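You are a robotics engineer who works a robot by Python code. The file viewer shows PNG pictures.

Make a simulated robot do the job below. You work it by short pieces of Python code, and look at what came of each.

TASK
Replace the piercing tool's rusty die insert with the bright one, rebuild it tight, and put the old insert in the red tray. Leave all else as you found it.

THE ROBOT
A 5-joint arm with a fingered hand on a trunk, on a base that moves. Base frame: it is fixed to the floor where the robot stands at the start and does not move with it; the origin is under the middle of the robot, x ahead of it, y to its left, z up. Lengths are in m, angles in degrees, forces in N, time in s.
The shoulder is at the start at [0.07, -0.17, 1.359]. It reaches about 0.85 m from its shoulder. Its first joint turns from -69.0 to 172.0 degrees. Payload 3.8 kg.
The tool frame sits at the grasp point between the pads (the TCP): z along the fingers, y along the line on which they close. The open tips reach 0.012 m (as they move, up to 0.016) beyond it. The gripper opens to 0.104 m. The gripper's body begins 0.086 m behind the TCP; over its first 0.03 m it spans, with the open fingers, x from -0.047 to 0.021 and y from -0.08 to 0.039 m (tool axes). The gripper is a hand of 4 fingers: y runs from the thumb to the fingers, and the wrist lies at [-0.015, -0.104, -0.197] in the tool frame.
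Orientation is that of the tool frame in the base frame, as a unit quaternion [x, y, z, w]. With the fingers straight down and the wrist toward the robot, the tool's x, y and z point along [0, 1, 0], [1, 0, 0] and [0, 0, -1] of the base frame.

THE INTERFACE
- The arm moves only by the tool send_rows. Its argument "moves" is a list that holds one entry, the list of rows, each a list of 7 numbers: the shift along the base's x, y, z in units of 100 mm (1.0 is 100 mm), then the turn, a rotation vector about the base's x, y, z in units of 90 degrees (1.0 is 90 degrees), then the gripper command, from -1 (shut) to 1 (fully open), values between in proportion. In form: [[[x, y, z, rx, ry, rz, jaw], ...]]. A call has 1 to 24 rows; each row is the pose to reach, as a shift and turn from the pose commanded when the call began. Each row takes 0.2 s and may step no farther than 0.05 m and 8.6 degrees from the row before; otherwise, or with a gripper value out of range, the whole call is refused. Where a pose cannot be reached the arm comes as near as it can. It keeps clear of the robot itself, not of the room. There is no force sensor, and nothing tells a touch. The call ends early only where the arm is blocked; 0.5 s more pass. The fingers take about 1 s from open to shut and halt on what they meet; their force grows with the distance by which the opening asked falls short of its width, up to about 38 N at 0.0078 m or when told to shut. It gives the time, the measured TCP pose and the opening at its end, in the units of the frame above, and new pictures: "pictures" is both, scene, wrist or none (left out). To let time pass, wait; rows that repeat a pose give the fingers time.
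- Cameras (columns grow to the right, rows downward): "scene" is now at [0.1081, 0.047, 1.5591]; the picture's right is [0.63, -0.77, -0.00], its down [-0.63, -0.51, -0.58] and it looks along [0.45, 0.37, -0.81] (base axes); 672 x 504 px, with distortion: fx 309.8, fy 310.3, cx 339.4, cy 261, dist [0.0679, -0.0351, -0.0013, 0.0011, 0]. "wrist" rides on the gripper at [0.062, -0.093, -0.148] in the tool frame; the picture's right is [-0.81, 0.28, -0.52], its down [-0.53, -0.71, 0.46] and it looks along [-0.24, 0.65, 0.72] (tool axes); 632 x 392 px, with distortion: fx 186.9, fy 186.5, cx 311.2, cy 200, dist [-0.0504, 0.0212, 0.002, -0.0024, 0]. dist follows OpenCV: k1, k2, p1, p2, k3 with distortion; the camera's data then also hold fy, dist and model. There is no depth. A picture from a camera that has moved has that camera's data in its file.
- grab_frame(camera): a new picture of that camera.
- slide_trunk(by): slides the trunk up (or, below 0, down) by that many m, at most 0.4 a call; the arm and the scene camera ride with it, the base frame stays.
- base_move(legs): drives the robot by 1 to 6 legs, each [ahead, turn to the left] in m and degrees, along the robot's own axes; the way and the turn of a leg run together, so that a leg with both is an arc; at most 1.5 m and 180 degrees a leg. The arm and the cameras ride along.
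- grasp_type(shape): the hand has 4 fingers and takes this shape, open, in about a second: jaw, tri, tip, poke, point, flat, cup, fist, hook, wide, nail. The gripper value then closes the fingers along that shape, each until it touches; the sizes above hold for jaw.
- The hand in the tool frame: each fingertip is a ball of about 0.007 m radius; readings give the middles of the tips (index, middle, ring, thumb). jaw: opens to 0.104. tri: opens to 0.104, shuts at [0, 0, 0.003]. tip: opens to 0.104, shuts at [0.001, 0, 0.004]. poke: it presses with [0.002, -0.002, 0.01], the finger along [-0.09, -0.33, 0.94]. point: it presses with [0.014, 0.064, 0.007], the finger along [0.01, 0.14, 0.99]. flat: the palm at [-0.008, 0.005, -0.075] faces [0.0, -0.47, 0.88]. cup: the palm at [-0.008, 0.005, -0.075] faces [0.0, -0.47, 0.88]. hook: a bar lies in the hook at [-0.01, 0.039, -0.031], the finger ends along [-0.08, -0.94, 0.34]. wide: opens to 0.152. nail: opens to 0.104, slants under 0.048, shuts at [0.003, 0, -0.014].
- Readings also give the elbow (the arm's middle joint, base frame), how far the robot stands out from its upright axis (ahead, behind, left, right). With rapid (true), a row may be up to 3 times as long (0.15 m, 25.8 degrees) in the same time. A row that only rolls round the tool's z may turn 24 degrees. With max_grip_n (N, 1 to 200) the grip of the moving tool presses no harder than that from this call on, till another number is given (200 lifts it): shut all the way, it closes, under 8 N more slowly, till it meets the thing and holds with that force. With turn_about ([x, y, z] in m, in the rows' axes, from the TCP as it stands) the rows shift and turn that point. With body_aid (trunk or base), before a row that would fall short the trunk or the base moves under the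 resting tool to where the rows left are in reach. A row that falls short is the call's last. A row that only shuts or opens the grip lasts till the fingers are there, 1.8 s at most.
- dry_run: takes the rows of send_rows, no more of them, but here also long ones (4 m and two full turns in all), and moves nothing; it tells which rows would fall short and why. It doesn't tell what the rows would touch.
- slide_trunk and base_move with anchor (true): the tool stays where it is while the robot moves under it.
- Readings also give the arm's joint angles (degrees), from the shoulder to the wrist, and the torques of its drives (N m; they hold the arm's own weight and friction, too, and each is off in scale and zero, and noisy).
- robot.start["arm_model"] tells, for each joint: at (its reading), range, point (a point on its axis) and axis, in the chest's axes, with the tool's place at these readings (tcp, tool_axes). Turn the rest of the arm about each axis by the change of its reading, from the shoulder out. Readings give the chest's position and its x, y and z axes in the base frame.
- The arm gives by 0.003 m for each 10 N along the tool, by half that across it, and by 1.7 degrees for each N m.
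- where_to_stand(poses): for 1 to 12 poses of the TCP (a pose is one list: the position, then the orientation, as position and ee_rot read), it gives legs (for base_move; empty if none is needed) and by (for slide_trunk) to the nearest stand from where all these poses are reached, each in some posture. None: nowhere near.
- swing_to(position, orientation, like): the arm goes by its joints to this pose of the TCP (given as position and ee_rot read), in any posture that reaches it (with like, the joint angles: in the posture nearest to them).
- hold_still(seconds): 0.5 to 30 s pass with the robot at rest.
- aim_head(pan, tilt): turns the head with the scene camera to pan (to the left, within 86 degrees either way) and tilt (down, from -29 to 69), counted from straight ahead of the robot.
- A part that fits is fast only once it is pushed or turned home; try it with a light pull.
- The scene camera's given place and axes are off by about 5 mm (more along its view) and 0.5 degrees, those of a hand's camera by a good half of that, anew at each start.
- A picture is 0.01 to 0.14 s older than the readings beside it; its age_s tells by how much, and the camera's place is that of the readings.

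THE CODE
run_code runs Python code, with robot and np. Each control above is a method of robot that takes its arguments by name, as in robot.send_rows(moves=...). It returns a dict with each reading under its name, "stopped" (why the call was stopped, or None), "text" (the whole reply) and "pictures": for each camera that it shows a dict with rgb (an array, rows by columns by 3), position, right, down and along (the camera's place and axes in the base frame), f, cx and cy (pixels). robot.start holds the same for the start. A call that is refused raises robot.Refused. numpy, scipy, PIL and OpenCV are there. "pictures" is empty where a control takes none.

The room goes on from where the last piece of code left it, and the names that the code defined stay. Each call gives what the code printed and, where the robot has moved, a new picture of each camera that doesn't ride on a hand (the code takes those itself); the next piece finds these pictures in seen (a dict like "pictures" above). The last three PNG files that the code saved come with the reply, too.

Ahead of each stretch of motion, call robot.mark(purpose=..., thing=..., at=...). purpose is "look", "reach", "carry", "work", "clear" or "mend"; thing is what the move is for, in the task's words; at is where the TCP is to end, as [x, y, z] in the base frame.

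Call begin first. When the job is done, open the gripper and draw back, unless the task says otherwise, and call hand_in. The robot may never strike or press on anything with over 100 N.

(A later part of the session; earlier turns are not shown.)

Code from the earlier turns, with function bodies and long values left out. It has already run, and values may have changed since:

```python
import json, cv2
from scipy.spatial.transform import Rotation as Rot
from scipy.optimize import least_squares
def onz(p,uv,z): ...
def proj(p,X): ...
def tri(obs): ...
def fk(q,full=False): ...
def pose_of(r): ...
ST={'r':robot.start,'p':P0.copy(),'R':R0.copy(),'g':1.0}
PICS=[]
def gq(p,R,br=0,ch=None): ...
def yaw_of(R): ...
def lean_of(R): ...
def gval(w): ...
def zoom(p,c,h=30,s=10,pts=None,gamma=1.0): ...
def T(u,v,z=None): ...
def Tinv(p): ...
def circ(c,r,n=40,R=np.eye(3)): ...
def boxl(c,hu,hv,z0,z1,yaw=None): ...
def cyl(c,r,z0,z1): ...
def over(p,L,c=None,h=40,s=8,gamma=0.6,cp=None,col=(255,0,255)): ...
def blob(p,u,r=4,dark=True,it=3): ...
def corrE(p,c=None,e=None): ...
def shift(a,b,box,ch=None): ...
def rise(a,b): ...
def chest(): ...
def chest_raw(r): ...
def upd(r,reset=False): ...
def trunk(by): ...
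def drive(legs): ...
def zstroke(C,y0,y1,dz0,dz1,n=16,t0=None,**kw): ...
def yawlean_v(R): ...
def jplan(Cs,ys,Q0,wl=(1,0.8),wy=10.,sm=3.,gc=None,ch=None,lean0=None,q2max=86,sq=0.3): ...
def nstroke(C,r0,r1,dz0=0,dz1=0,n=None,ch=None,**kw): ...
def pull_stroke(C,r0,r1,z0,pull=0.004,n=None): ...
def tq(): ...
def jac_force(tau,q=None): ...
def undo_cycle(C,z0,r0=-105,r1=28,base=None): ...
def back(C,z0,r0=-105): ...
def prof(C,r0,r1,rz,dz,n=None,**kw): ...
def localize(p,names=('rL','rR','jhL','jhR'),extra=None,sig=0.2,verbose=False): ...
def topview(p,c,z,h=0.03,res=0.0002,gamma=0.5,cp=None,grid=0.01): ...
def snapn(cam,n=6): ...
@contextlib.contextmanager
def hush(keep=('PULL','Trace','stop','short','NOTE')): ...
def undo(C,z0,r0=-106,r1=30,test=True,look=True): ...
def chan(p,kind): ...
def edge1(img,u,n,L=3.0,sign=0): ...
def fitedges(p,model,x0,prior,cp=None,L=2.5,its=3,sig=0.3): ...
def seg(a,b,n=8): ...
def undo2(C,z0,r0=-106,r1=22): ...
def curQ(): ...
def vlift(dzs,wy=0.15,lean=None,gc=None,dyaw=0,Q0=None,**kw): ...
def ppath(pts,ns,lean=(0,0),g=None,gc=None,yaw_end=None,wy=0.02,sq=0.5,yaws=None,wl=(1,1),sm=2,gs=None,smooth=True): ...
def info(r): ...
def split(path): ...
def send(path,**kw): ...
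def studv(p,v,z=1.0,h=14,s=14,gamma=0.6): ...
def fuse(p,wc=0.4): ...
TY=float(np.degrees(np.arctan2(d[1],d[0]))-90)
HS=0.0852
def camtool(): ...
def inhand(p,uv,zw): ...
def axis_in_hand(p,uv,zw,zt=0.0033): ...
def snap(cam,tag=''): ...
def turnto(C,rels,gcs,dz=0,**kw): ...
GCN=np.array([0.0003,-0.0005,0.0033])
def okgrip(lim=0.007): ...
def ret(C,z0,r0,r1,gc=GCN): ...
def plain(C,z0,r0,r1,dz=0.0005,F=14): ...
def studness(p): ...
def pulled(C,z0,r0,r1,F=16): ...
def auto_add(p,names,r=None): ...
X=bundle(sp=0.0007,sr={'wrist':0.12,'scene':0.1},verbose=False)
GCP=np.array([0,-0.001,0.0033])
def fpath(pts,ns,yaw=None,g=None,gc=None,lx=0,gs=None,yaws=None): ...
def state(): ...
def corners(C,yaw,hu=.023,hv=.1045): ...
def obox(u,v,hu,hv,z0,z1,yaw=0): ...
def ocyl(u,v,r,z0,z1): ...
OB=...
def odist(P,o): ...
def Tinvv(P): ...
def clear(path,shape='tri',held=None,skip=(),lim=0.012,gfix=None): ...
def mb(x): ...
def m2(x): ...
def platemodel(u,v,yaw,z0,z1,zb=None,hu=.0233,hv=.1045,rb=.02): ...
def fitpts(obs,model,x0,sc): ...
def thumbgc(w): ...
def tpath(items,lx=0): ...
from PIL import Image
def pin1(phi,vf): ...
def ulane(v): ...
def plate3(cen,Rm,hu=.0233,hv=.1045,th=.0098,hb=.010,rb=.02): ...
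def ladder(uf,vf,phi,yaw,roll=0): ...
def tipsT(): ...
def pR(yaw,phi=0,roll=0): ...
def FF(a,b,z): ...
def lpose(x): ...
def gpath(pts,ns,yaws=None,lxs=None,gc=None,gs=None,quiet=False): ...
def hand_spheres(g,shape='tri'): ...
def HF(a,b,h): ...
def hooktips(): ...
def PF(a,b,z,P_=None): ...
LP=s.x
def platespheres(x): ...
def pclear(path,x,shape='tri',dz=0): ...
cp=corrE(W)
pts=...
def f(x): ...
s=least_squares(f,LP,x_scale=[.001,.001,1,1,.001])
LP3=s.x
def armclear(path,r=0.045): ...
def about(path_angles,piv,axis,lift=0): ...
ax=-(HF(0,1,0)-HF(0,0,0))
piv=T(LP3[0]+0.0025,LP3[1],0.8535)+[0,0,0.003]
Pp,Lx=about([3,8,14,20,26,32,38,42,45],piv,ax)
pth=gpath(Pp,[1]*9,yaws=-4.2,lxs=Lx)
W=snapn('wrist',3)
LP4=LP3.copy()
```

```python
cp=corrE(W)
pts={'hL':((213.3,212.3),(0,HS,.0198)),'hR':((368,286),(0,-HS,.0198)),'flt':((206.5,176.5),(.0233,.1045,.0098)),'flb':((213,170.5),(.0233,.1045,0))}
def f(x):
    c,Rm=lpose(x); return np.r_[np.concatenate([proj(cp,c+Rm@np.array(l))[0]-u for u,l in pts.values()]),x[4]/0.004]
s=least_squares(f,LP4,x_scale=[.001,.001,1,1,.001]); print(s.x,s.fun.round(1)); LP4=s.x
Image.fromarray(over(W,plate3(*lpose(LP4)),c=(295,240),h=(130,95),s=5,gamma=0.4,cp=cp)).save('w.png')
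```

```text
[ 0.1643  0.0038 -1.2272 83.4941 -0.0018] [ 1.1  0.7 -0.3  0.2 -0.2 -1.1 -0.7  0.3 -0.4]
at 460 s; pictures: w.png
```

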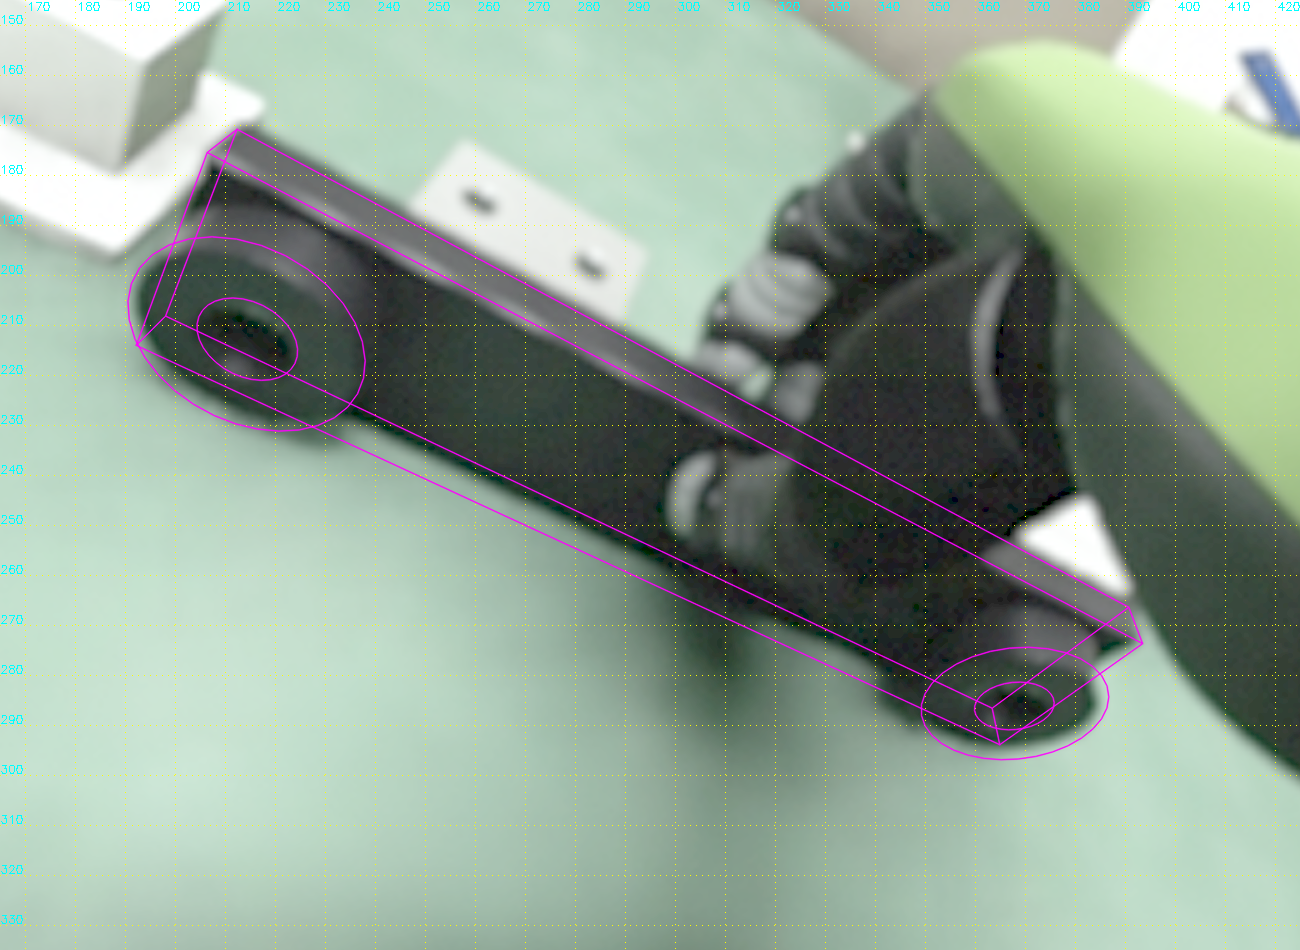

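```python
def vpath(rows):
    """rows: (point, gc, yaw, lean x, g)"""
    Q=gq(ST['p'],ST['R'])[1]; out=[]
    for p,gc,y,l,g in rows:
        r=jplan(np.array(p)[None],np.array([TY+y]),Q[None],wl=(10,0.02),lean0=np.array([[l,0]]),gc=np.array(gc)); Q=r['Q'][0]; assert r['e']<3e-4
        out.append((r['P'][0],r['R'][0],float(g)))
    return out
rows=[]
for a,h,w,l in [(17,36.5,.018,-13),(16.5,37,.028,-9),(15.5,37.5,.04,-4),(14,38,.052,1),(11,39,.062,6),(6,40,.064,10),(0,40.5,.064,12),(-6,41,.064,12),(-12,41,.064,12),(-18,41,.064,12),(-22,41,.064,12)]:
    rows.append((HF(a/1e3,-0.003,h/1e3),(0,0.007+w/2,0.004),-3,l,gval(w)))
pth=vpath(rows); clear(pth,lim=0.025); armclear(pth)
robot.mark(purpose="mend",thing="black top plate (push it over onto its bosses)",at=pth[-1][0].tolist())
send(pth); hooktips()
W=snapn('wrist',3)
Image.fromarray(zoom(W,(300,230),(140,100),4,None,0.6)).save('w.png')
```

```text
clearances mm: {'new/finger': (np.float64(19.6), 2), 'table/thumb': (np.float64(23.1), 0), 'studL/camera': (np.float64(23.2), 0)}
forearm (np.float64(0.0286), 'heads', 0)
t 462.9 p [0.5599 0.371  0.9086] yaw 12.56 lean [12.35 -2.4 ] err [-1.4 -0.5  2.1] open 0.0627 q [ 26.7   5.7  95.1 -97.6   6.7] tq [11.7   2.79  5.92  0.65  0.13] chest [-0.0405, 0.3542, 1.2869] hd 21.69 stopped None
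tips a,b,h [[-24.0, 5.8, 42.9], [-23.7, -12.5, 43.8], [-55.4, -26.4, 111.6], [-101.1, -4.5, 59.3]] 
in hand [[9.0, 38.8, 3.6], [-9.3, 38.5, 3.5], [-25.1, -7.2, -55.3], [0.2, -40.2, 4.5]] F [ 1.8 -0.8 -6. ]
at 463 s; pictures: scene, w.png
```

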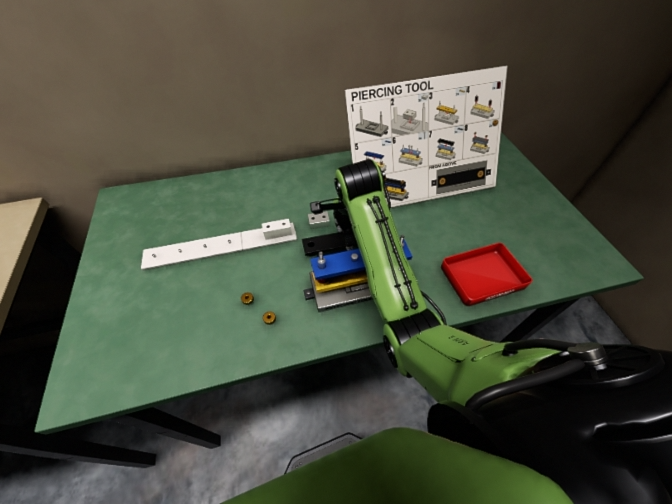

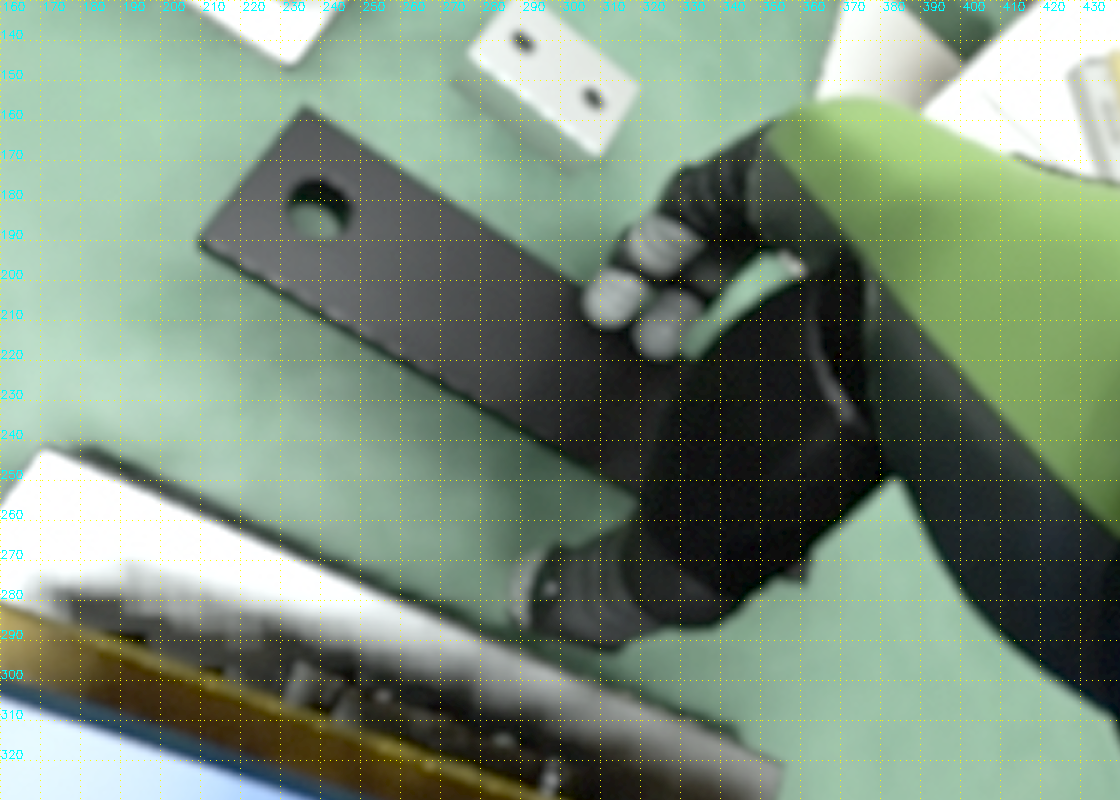

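```python
cp=corrE(W); WB=W
for n,uv in [('nl',(209.3,190.3)),('fl',(236,156)),('h',(239.7,182)),('nr',(362,275))]: print(n,Tinv(onz(cp,uv,0.8733)).round(4))
S=snapn('scene',6); SB=S
Image.fromarray(cv2.resize((255*(W['rgb']/255.)**0.6).astype('u1'),None,fx=2,fy=2,interpolation=cv2.INTER_CUBIC)).save('w.png')
Image.fromarray(zoom(S,(355,275),(70,45),9,None,0.6)).save('s.png')
# the view of the front from before, with the arm stretched
p=robot.start; 
Image.fromarray(zoom(seen['scene'],(420,150),(90,90),6,None,0.8)).save('c.png')
```

```text
nl [0.1042 0.1087 0.8733]
fl [0.1527 0.1081 0.8733]
h [0.1282 0.0895 0.8733]
nr [ 0.1023 -0.1004  0.8733]
at 463 s; pictures: w.png, s.png, c.png
```

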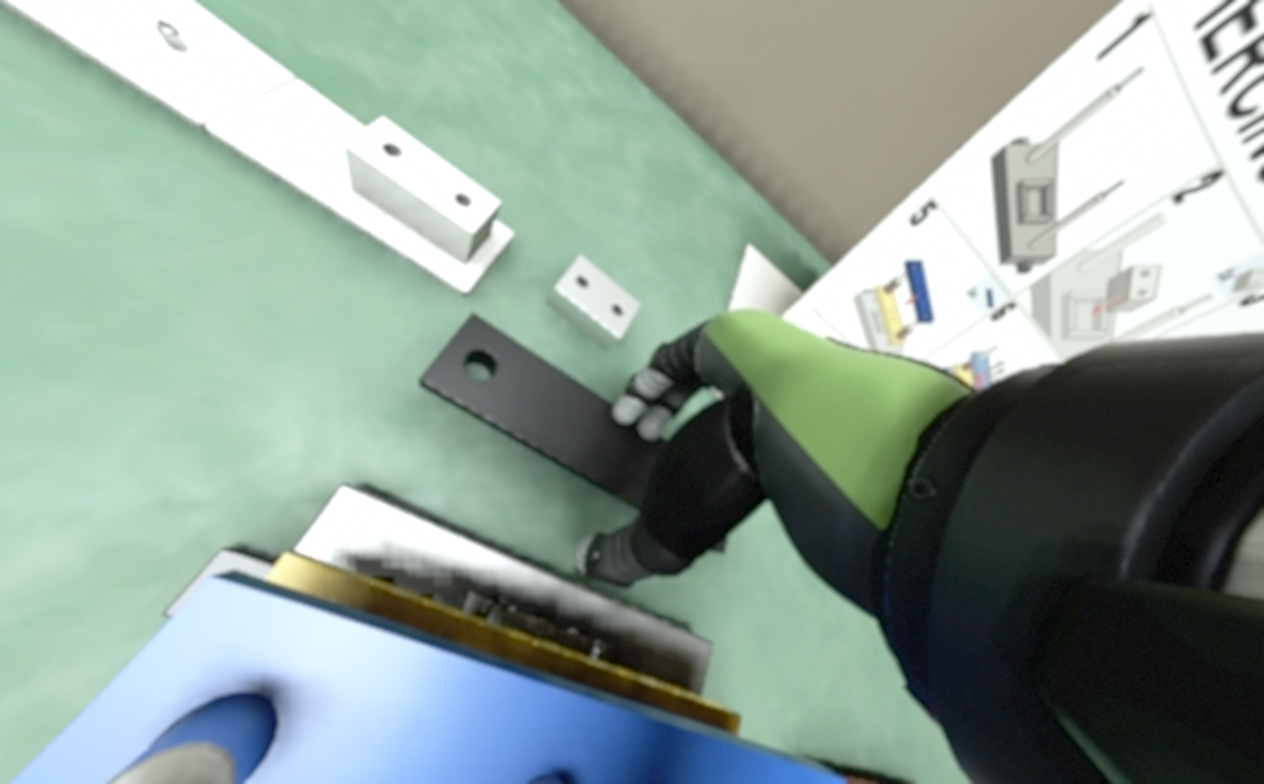

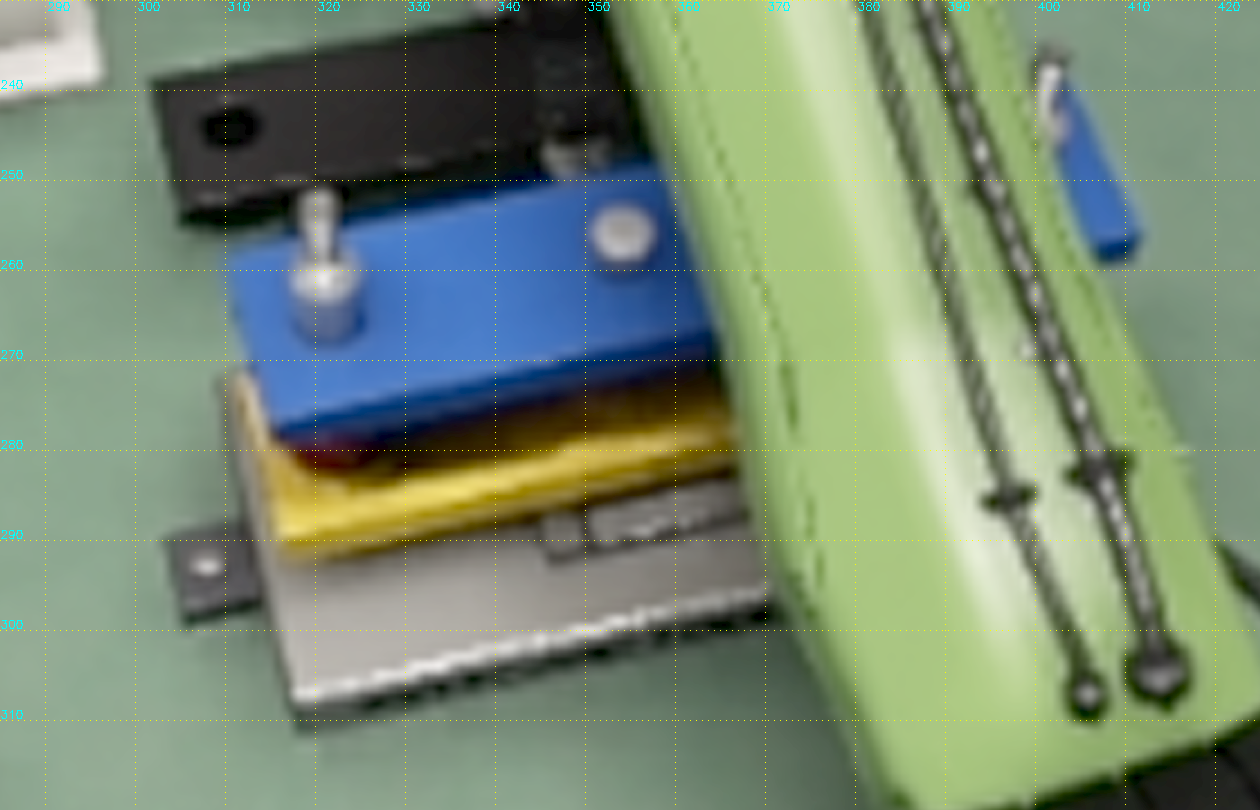

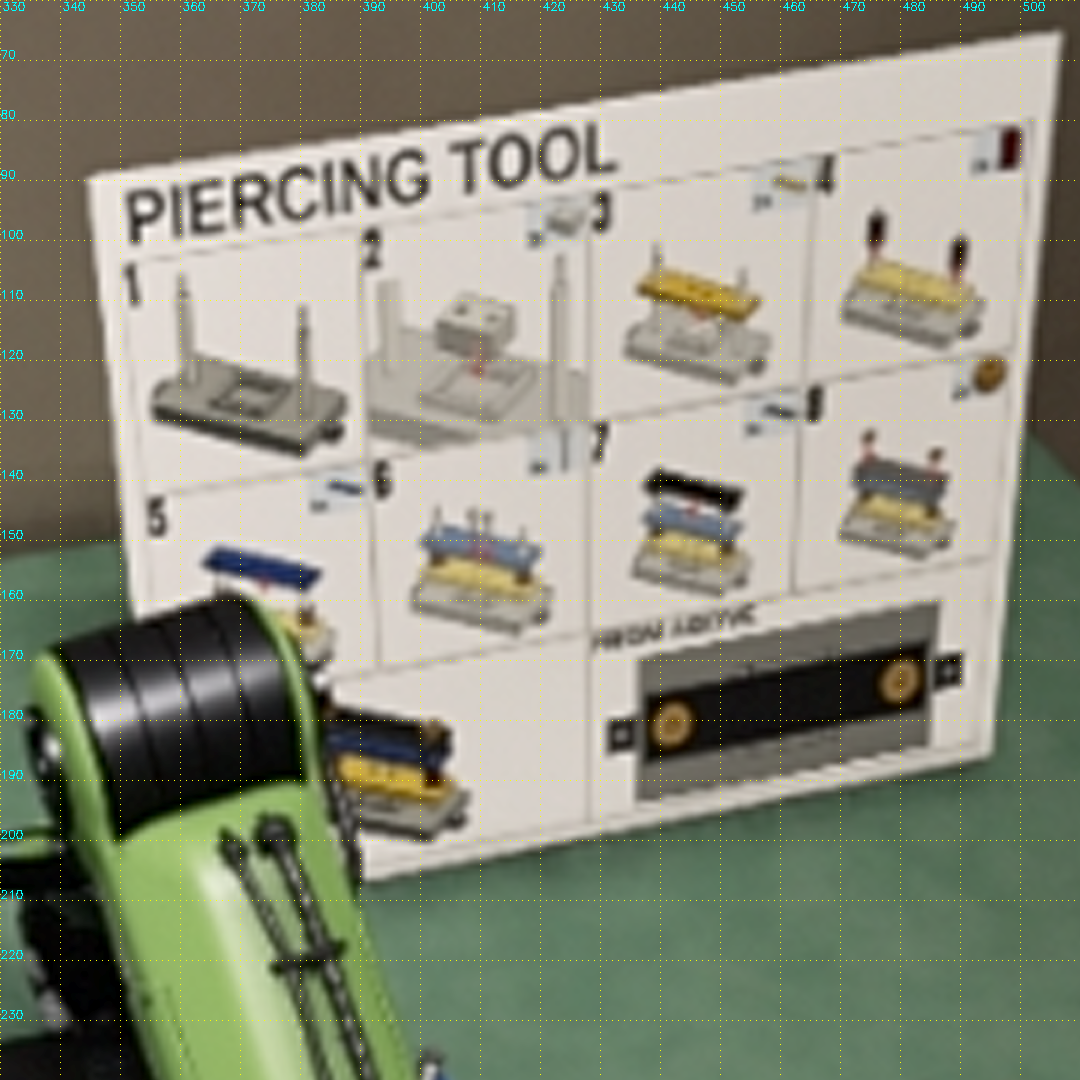

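```python
BK=np.array([0.1275,0.004,-0.5]); OB['black']=('b',BK[0],BK[1],0.024,0.1045,0.85,0.8735,BK[2])
c,Cc=chest(); ch=(c+[0,0,0.1],Cc)
for v in (0.015,-0.015):
  for z in (0.969,1.02,1.07,1.09):
    r=jplan(T(0,v,z)[None],np.array([TY+0.]),np.array([[5,5,100,-85,10.]]),wl=(10,10),wy=0.01,gc=GCN,ch=ch); print(v,z,r['t'].round(1),(r['y']-TY).round(1),r['Q'].round(0))
for v in (0.185,0.145):
  for z in (0.99,0.94):
    r=jplan(T(0.2,v,z)[None],np.array([TY+10.]),np.array([[35,-5,50,-55,0.]]),wl=(10,10),wy=0.01,gc=GCN,ch=ch); print(v,z,r['t'].round(1),(r['y']-TY).round(1),r['Q'].round(0))
```

```text
0.015 0.969 [[-0. -0.]] [-0.5] [[  0.   5. 121. -84.   8.]]
0.015 1.02 [[-0. -0.]] [-1.3] [[  5.   5. 127. -95.   9.]]
0.015 1.07 [[-0. -0.]] [-2.] [[  11.    5.  132. -107.    9.]]
0.015 1.09 [[-0. -0.]] [-2.2] [[  14.    5.  133. -111.    9.]]
-0.015 0.969 [[-0. -0.]] [-6.9] [[ -0.  10. 121. -85.  16.]]
-0.015 1.02 [[-0. -0.]] [-8.5] [[  4.  10. 127. -96.  17.]]
-0.015 1.07 [[-0. -0.]] [-10.] [[  11.   11.  132. -107.   17.]]
-0.015 1.09 [[-0. -0.]] [-10.4] [[  14.   11.  134. -112.   17.]]
0.185 0.99 [[-0.  0.]] [23.2] [[ 40. -10.  64. -68. -13.]]
0.185 0.94 [[-0.  0.]] [22.4] [[ 39. -10.  56. -59. -13.]]
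0.145 0.99 [[-0.  0.]] [17.7] [[ 37.  -7.  69. -70.  -9.]]
0.145 0.94 [[-0.  0.]] [17.1] [[ 36.  -7.  61. -61.  -9.]]
at 463 s; pictures: none, as the robot has not moved
```

```python
robot.mark(purpose="reach",thing="left punch",at=T(0,0.015,0.973).tolist())
trunk(0.10)
pth=gpath([T(0.03,0.012,1.008),T(0,0.015,1.0)],[3,2],yaws=[-1.5,-1],lxs=[2,0],gs=[gval(0.04),gval(0.030)],gc=GCN); clear(pth); send(pth); state()
W=snapn('wrist',4)
Image.fromarray(cv2.resize((255*(W['rgb']/255.)**0.8).astype('u1'),None,fx=2,fy=2,interpolation=cv2.INTER_CUBIC)).save('w.png')
Image.fromarray(zoom(W,(300,255),(45,40),12,None,0.8)).save('w2.png')
```

```text
t 464.6 p [0.5609 0.3708 1.0065] yaw 12.56 lean [12.35 -2.4 ] err [-0.4 -0.7 -0. ] open 0.0627 q [ 26.7   5.7  95.  -97.6   6.7] tq [12.7   2.52  6.05  0.41  0.07] chest [-0.0403, 0.3553, 1.3869] hd 21.69 stopped None
yaw [-2.5 -2.  -1.5 -1.3 -1. ] lx [8.7 5.3 2.  1.  0. ] ly [-1.9 -1.4 -0.7 -0.4  0. ] q [  3.   5. 125. -91.   9.]
clearances mm: {}
t 466.1 p [0.4602 0.3533 1.0049] yaw 14.54 lean [-0.09  0.07] err [ 0.1 -0.8  1.6] open 0.0338 q [  2.9   5.2 125.  -91.2   8.6] tq [7.04 2.7  5.51 0.63 0.05] chest [-0.0407, 0.3563, 1.3876] hd 21.69 stopped None
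NOTE at [-0.0007  0.014   1.0016] yaw -1.0 tips [ 9.  22.5  3.5] [-8.8 22.7  4.4] [  0.  -25.3   3.1] give [-0.2 -0.7  1.6] tq [7.04 2.7  5.51 0.63 0.05]
at 466 s; pictures: scene, w.png, w2.png
```

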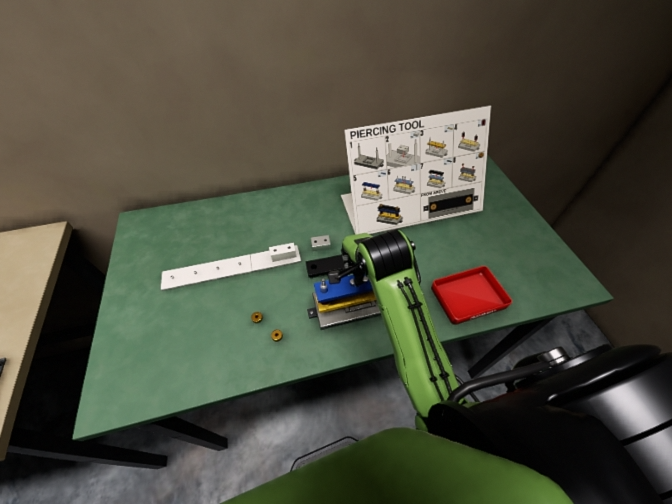

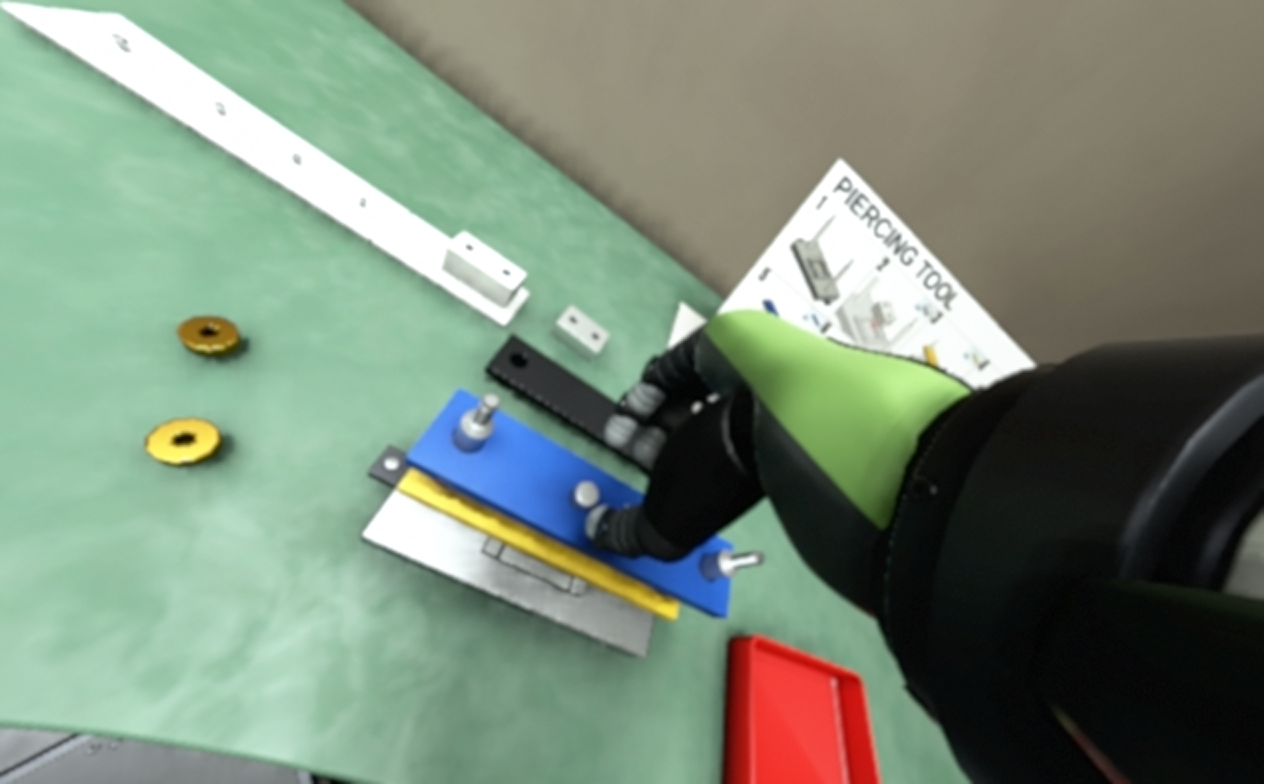

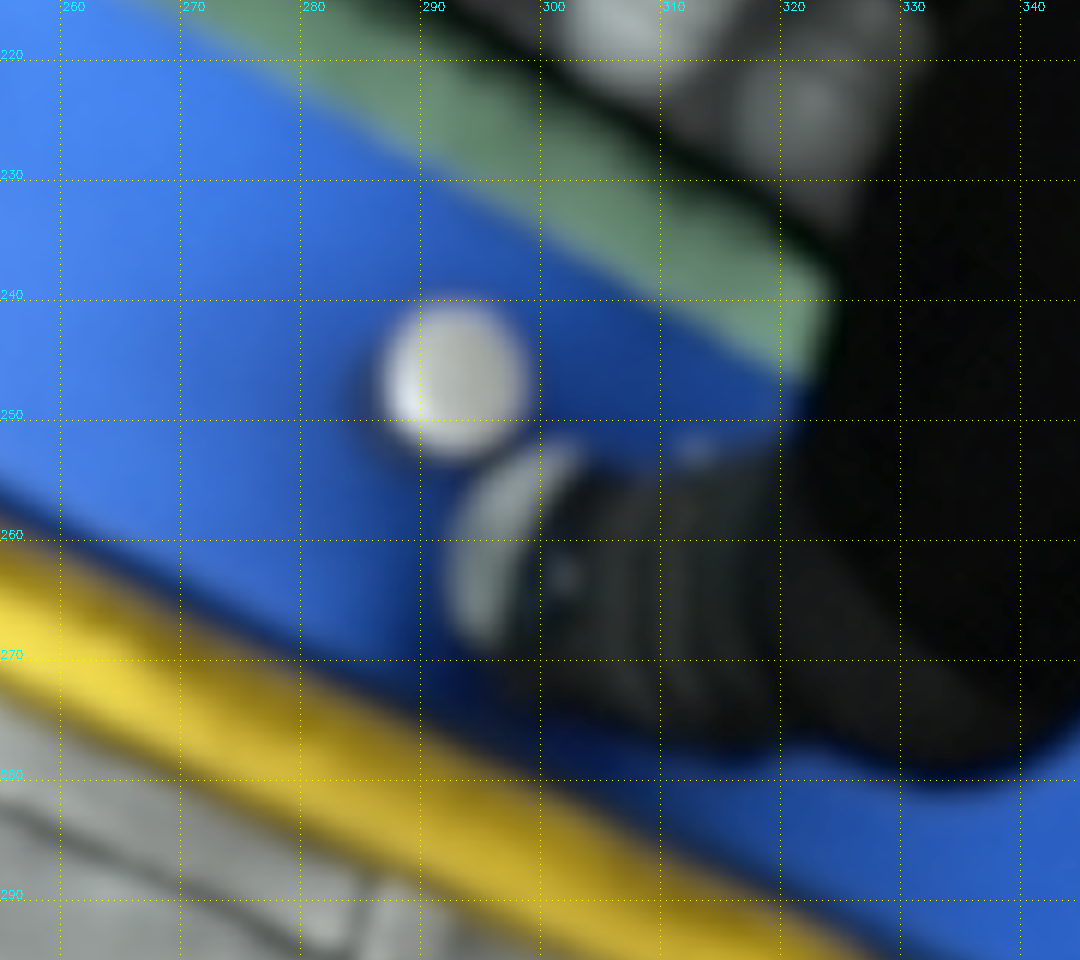

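```python
localize(W,names=('rL','rR','boltL') if 'boltL' in X else ('rL','rR'),verbose=True); print([k for k in X])
cp=corrE(W); cs=corrE(SB)
for z in (0.968,0.971,0.974): print(z,Tinv(onz(cp,(293.0,246.6),z)).round(4),Tinv(onz(cs,(354.2,255.4),z)).round(4))
for z in (0.958,0.961,0.964):
    print(z,[Tinv(onz(cp,uv,z))[:2].round(4) for uv in [(230.5,194.7),(203,229),(365.5,306.5),(366,271.5)]])
L=platemodel(0,0,0,0.952,0.962,hu=0.024)+platemodel(0,0,0,0.897,0.907,hu=0.024)[:0]+cyl(T(0,0.015),0.0065,0.962,0.972)+cyl(T(0,HS),0.008,0.962,0.978)+cyl(T(0,-HS),0.008,0.962,0.978)+boxl(T(0,0),.024,.1045,0.897,0.907,TY)
Image.fromarray(over(W,L,c=(285,258),h=(108,75),s=6,gamma=0.8,cp=cp)).save('w.png')
```

```text
147 ['rL', 'rR', 'boltL'] [-0.3 -0.1 -0.2] [-0.03  0.06 -0.15] [ 0.   0.   0.1  0.  -0.1 -0. ]
['i1', 'i2', 'i3', 'i4', 'ih', 'card', 'nL', 'nR', 'bFL', 'bFR', 'bBR', 'boltR', 'kBR', 'rL', 'rR', 'stFR', 'bBL', 'boltL', 'jhL', 'jhR', 'j1', 'j4', 'j2', 'j3', 'kBL', 'sL', 'sR']
0.968 [-0.0003  0.0153  0.968 ] [0.0015 0.0145 0.968 ]
0.971 [-0.0018  0.0163  0.971 ] [-0.0006  0.0152  0.971 ]
0.974 [-0.0033  0.0173  0.974 ] [-0.0027  0.0159  0.974 ]
0.958 [array([0.0233, 0.1032]), array([-0.0246,  0.1043]), array([-0.0208, -0.1086]), array([ 0.0241, -0.1043])]
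0.961 [array([0.0216, 0.1028]), array([-0.0256,  0.1039]), array([-0.0219, -0.1057]), array([ 0.0223, -0.1015])]
0.964 [array([0.0198, 0.1025]), array([-0.0266,  0.1036]), array([-0.023 , -0.1028]), array([ 0.0206, -0.0987])]
at 466 s; pictures: w.png
```

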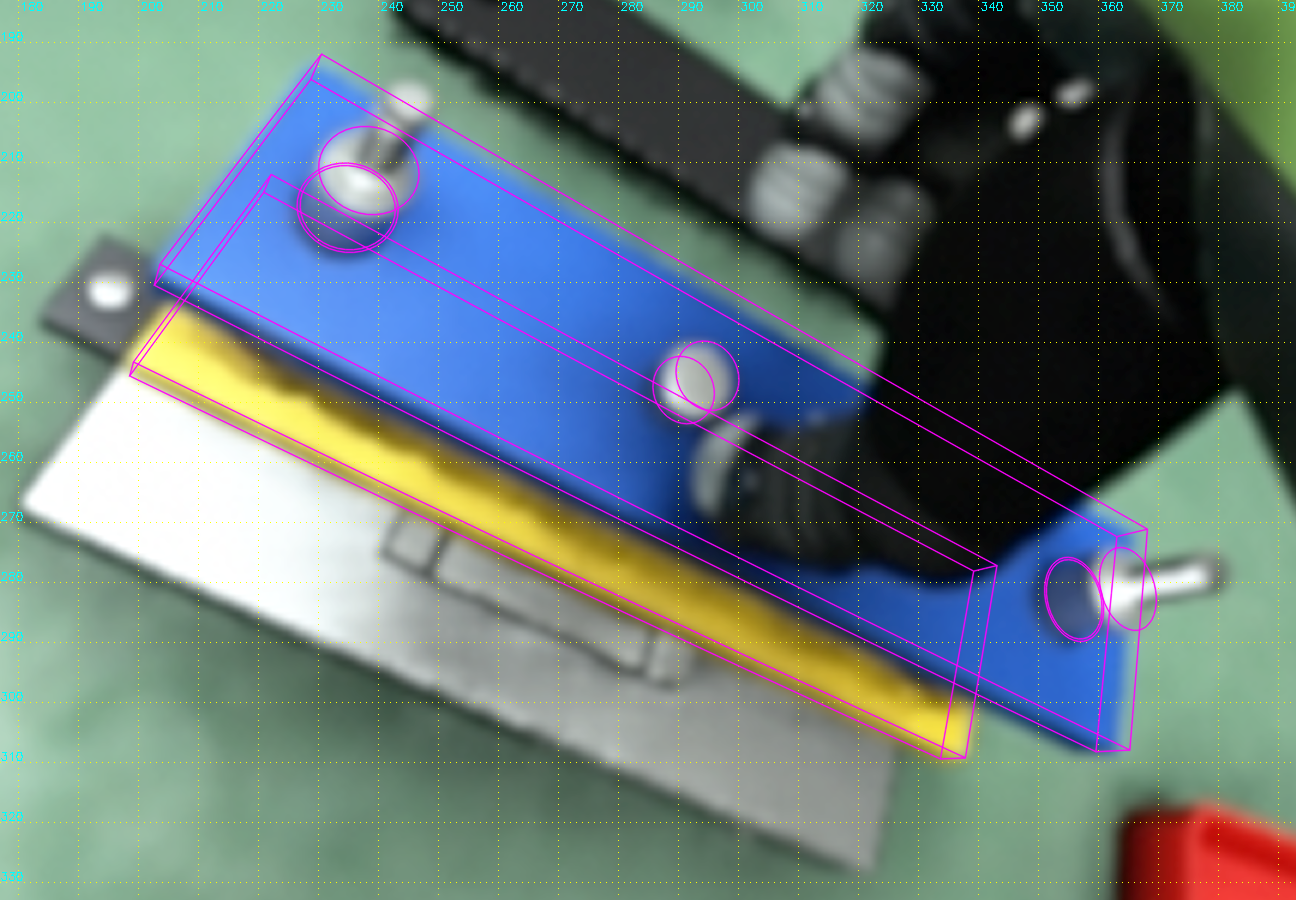

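```python
GCU=np.array([0,0.0010,0.0035]); t0=tq()
OB['blue']=('b',0,0,0.0235,0.1045,0.949,0.9595,0); del OB['heads']; OB['puL']=('c',0,0.015,0.0065,0.95,0.969); OB['puR']=('c',0,-0.015,0.0065,0.95,0.969)
pth=gpath([T(0.0,0.0155,0.975),T(0.0,0.0155,0.9640)],[2,2],yaws=-0.6,lxs=-1,gs=gval(0.024),gc=GCU); clear(pth); send(pth); 
def st2(gc):
    r=ST['r'];P,R=pose_of(r); f=np.array(r['fingertips'])*1000
    print('AT',Tinv(P+R@gc).round(4),'yaw %.1f'%(yaw_of(R)-TY),'lean',lean_of(R).round(1),'tips',f[0],f[1],f[3],'give',(np.r_[Tinv(P)-Tinv(ST['p'])]*1000).round(1),'F',jac_force(tq()-t0).round(1))
st2(GCU)
W=snapn('wrist',3)
Image.fromarray(zoom(W,(310,240),(40,35),12,None,0.7)).save('w2.png')
```

```text
yaw [-0.8 -0.6 -0.6 -0.6] lx [-0.5 -1.  -1.  -1. ] ly [0.2 0.3 0.4 0.4] q [ -1.   5. 121. -82.   9.]
clearances mm: {'blue/finger': (np.float64(-2.7), 3), 'blue/thumb': (np.float64(-2.3), 3), 'puL/finger': (np.float64(6.4), 3), 'puL/thumb': (np.float64(6.5), 3)}
t 467.4 p [0.4596 0.3534 0.9701] yaw 14.95 lean [-0.75  0.15] err [ 1.2 -1.   2.6] open 0.0242 q [ -0.5   5.  120.8 -82.7   8.5] tq [ 3.55  1.33  4.76 -0.06  0.02] chest [-0.0407, 0.3565, 1.3877] hd 21.69 stopped None
AT [0.0008 0.0142 0.9666] yaw -0.6 lean [-0.8  0.1] tips [ 7.8 18.8  4.2] [-9.1 19.   3.7] [ -0.5 -16.9   1.8] give [ 0.9 -1.3  2.6] F [-4.3  1.3 -2.3]
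at 467 s; pictures: scene, w2.png
```

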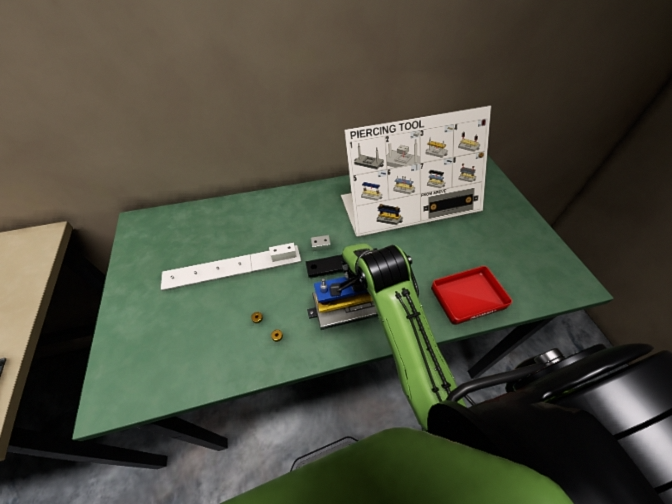

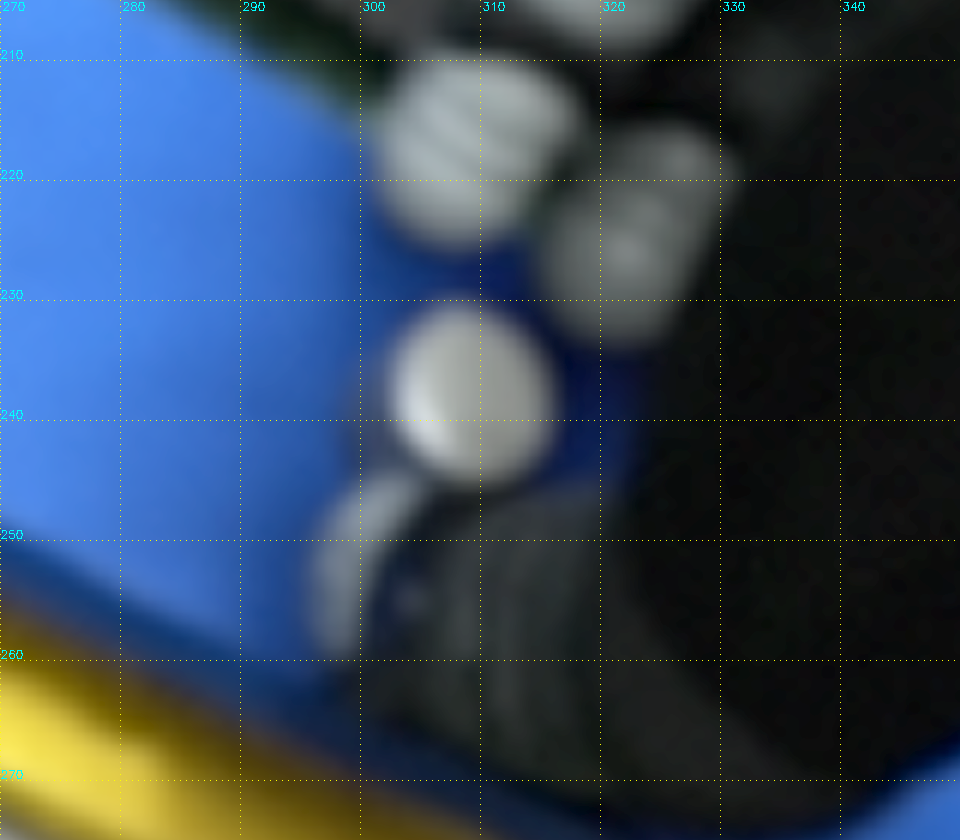

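```python
Xh,res=tri([(corrE(PICS[147]),(293.0,246.6)),(corrE(W),(309.3,237.8))]); print(Tinv(Xh),res)
for z in (0.9675,0.969,0.9705): print(Tinv(onz(corrE(W),(309.3,237.8),z)).round(4), (inhand(W,(309.3,237.8),z)*1000).round(1))
```

```text
[0.0014 0.0137 0.9642] [array([0.1, 0.2]), array([-0.2, -0.2])]
[-0.0008  0.0148  0.9675] [-0.1 -0.4  1.5]
[-0.0017  0.0155  0.969 ] [ 0.5 -1.3 -0. ]
[-0.0027  0.0161  0.9705] [ 1.1 -2.2 -1.5]
at 467 s; pictures: none, as the robot has not moved
```

```python
send([(ST['p'],ST['R'],-1.)]*3,max_grip_n=7); st2(GCU); print(ST['r']['opening'])
W1=snapn('wrist',3)
robot.mark(purpose="carry",thing="left punch (draw it out and stand it in the rack)",at=T(0.2,0.185,0.94).tolist())
pth=gpath([T(0.0,0.0158,0.982)],[3],yaws=-0.8,lxs=-1,gc=GCU); send(pth); st2(GCU); print(ST['r']['opening'])
W=snapn('wrist',3)
Image.fromarray(np.hstack([zoom(W1,(310,240),(30,35),10,None,0.7),zoom(W,(310,240),(30,35),10,None,0.7)])).save('w2.png')
```

```text
t 469.1 p [0.4588 0.3539 0.9711] yaw 14.95 lean [-0.71  0.4 ] err [ 0.4 -0.5  3.6] open 0.0031 q [ -0.4   4.9 120.9 -83.1   8.5] tq [4.   2.58 3.26 0.5  0.09] chest [-0.0429, 0.3548, 1.3874] hd 21.69 stopped None
AT [0.0002 0.0149 0.9676] yaw -0.6 lean [-0.7  0.4] tips [9.2 9.  3. ] [-8.1  9.2  4.4] [  0.5 -12.3   4.3] give [ 0.2 -0.6  3.6] F [ 2.   1.7 -7.5]
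0.0031
yaw [-0.7 -0.7 -0.8] lx [-1. -1. -1.] ly [0.4 0.4 0.4] q [  0.   5. 123. -86.   9.]
t 470.6 p [0.4579 0.3548 0.9866] yaw 14.95 lean [-0.68  0.24] err [-0.5  0.1  1.1] open 0.0021 q [  0.6   5.  123.3 -86.5   8.5] tq [6.17 1.72 6.41 0.75 0.07] chest [-0.0409, 0.3563, 1.3867] hd 21.69 stopped None
AT [-0.0004  0.016   0.9831] yaw -0.6 lean [-0.7  0.2] tips [9.3 9.7 3.9] [-9.5  9.   5.2] [ -0.1 -11.6   4.1] give [-0.4  0.2  1.1] F [-2.2  1.4  1.8]
0.0021
at 471 s; pictures: scene, w2.png
```

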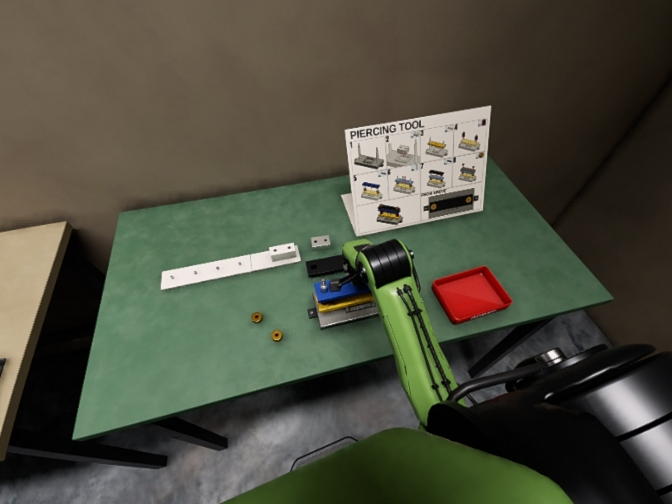

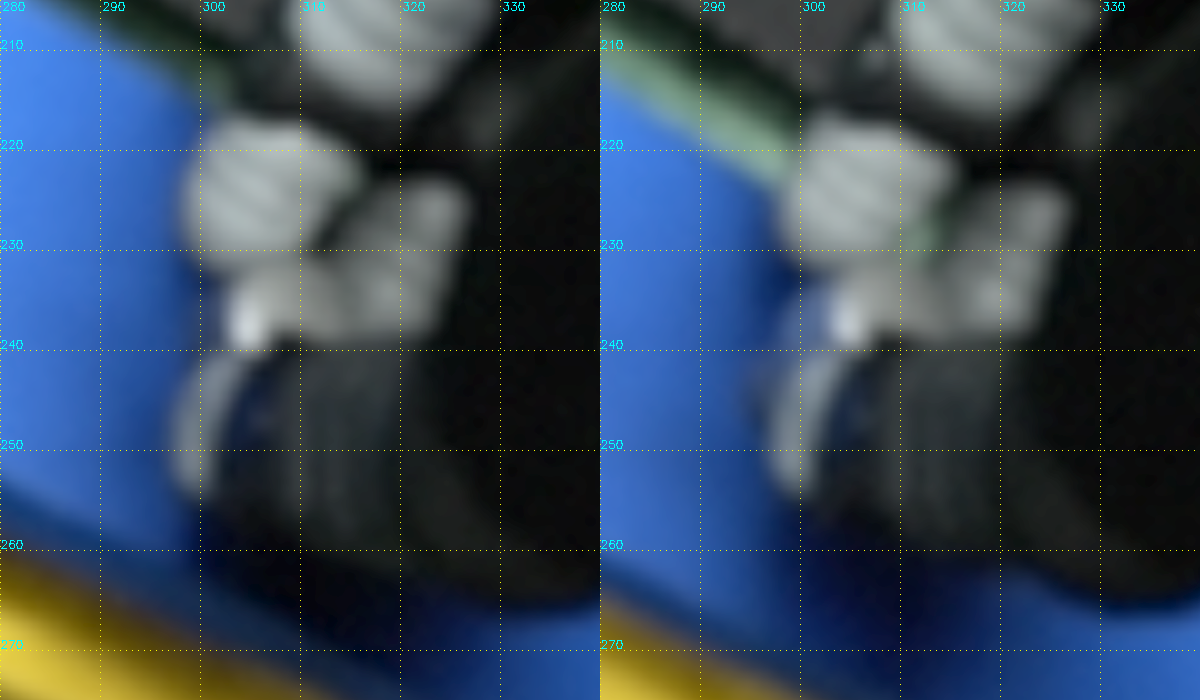

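```python
pth=gpath([T(0.0,0.0155,1.06)],[6],yaws=-2.4,lxs=-1,gc=GCU); send(pth); st2(GCU); print(ST['r']['opening'])
W=snapn('wrist',4); S=snapn('scene',4)
Image.fromarray(zoom(W,(290,255),(45,40),11,None,0.7)).save('w2.png')
Image.fromarray(zoom(S,(345,265),(45,40),11,None,0.7)).save('s.png')
```

```text
yaw [-1.1 -1.3 -1.6 -1.9 -2.1 -2.4] lx [-1. -1. -1. -1. -1. -1.] ly [0.4 0.5 0.5 0.5 0.6 0.6] q [   9.    5.  132. -103.   10.]
t 472.3 p [0.4578 0.3538 1.0642] yaw 13.07 lean [-0.32  0.7 ] err [-0.6 -0.6  0.7] open 0.0028 q [   9.5    5.4  132.  -104.5    9.7] tq [7.82 2.63 5.15 0.66 0.04] chest [-0.0409, 0.3564, 1.3867] hd 21.69 stopped None
AT [-0.0008  0.0151  1.0607] yaw -2.4 lean [-0.3  0.7] tips [9.3 9.7 3.9] [-9.4  8.4  3.6] [ -0.9 -11.1   2.6] give [-0.8 -0.4  0.7] F [ 0.9  0.1 -0.4]
0.0028
at 472 s; pictures: scene, w2.png, s.png
```

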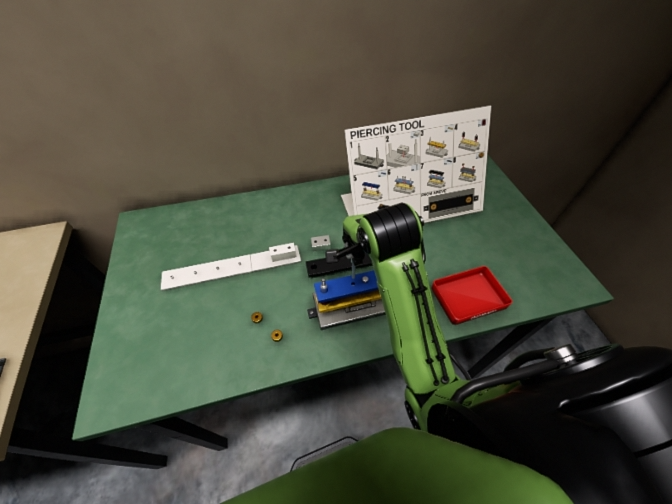

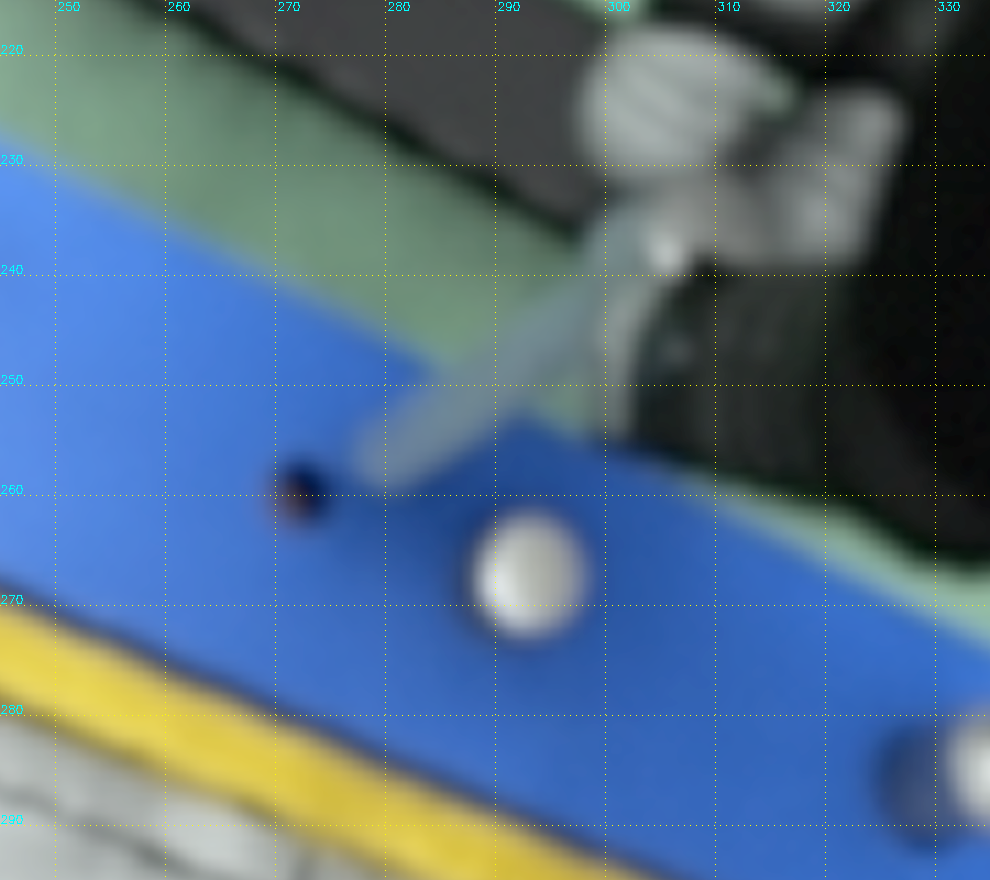

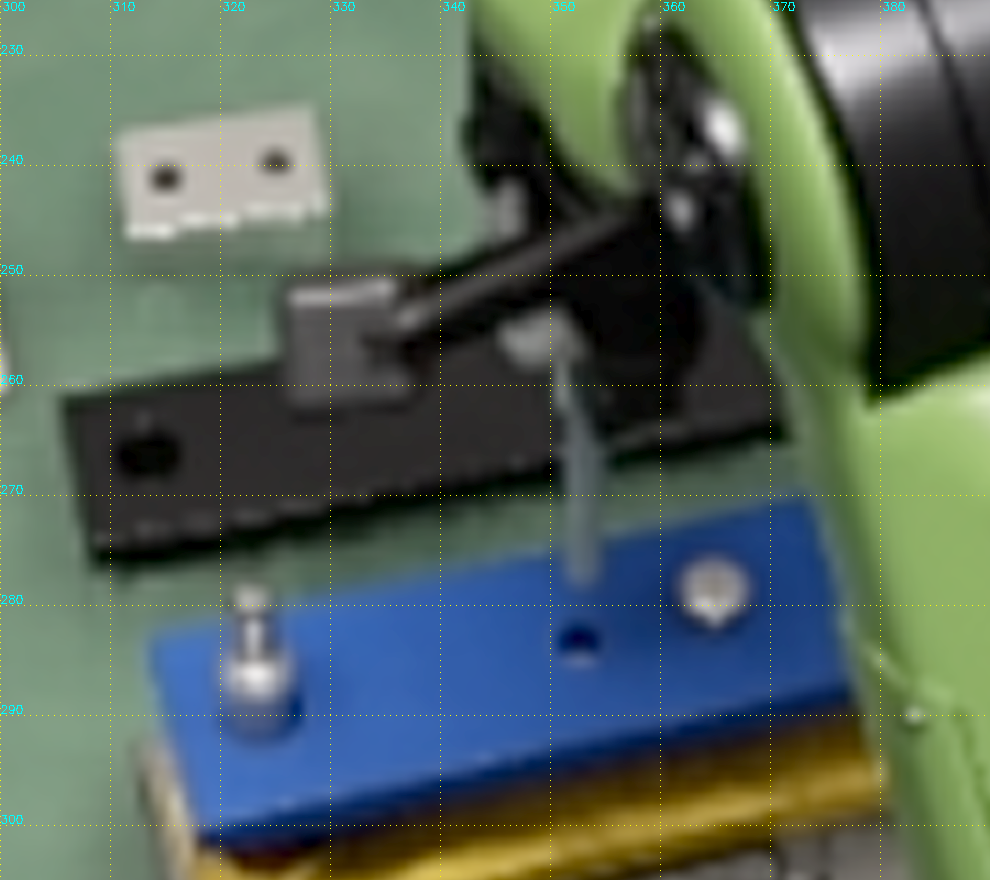

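```python
localize(W,names=('rL','rR','boltL'),verbose=True); cp=corrE(W); cs=corrE(S)
hw=blob(W,np.array([272.2,260.]),4,dark=True); print(hw)
for z in (0.959,0.961): print('hole',Tinv(onz(cp,(272.2,260.0),z)).round(4),Tinv(onz(cs,(352.5,283.3),z)).round(4))
for z in (0.98,0.985,0.99,0.995): print('tip',Tinv(onz(cp,(279.8,256.6),z)).round(4),Tinv(onz(cs,(352.7,277.2),z)).round(4),(inhand(W,(279.8,256.6),z)*1000).round(1))
def punchL(top,tip,r=0.0033,rh=0.0065,hh=0.009):
    d=(tip-top)/np.linalg.norm(tip-top); a=np.cross(d,[0,1,0.]); a/=np.linalg.norm(a); b=np.cross(d,a); t=np.linspace(0,2*np.pi,25)[:,None]; C=np.cos(t)*a+np.sin(t)*b
    return [top+rh*C,top+d*hh+rh*C,tip+r*C,tip-d*0.02+r*C,tip-d*0.04+r*C]
P,R=W['tcp']
Image.fromarray(over(W,punchL(P+R@[0,0.0005,0.0],onz(cp,(279.8,256.6),0.988))+[circ(onz(cp,(272.2,260),0.96),0.004)],c=(290,250),h=(30,22),s=20,gamma=0.7,cp=cp)).save('w2.png')
```

```text
151 ['rL', 'rR', 'boltL'] [-0.2 -0.1 -0.2] [-0.04  0.04 -0.02] [-0.   0.   0.   0.1 -0.  -0. ]
[273.1274 259.6257]
hole [-0.0007  0.0157  0.959 ] [-0.0001  0.0155  0.959 ]
hole [-0.0014  0.0162  0.961 ] [-0.0012  0.0159  0.961 ]
tip [0.0002 0.0132 0.98  ] [0.0036 0.0147 0.98  ] [-3.3  1.8 84.1]
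tip [-0.0018  0.0147  0.985 ] [0.0006 0.0157 0.985 ] [-1.9 -0.2 79.1]
tip [-0.0038  0.0161  0.99  ] [-0.0025  0.0167  0.99  ] [-0.5 -2.2 74.1]
tip [-0.0058  0.0176  0.995 ] [-0.0055  0.0177  0.995 ] [ 1.  -4.2 69.1]
at 472 s; pictures: w2.png
```

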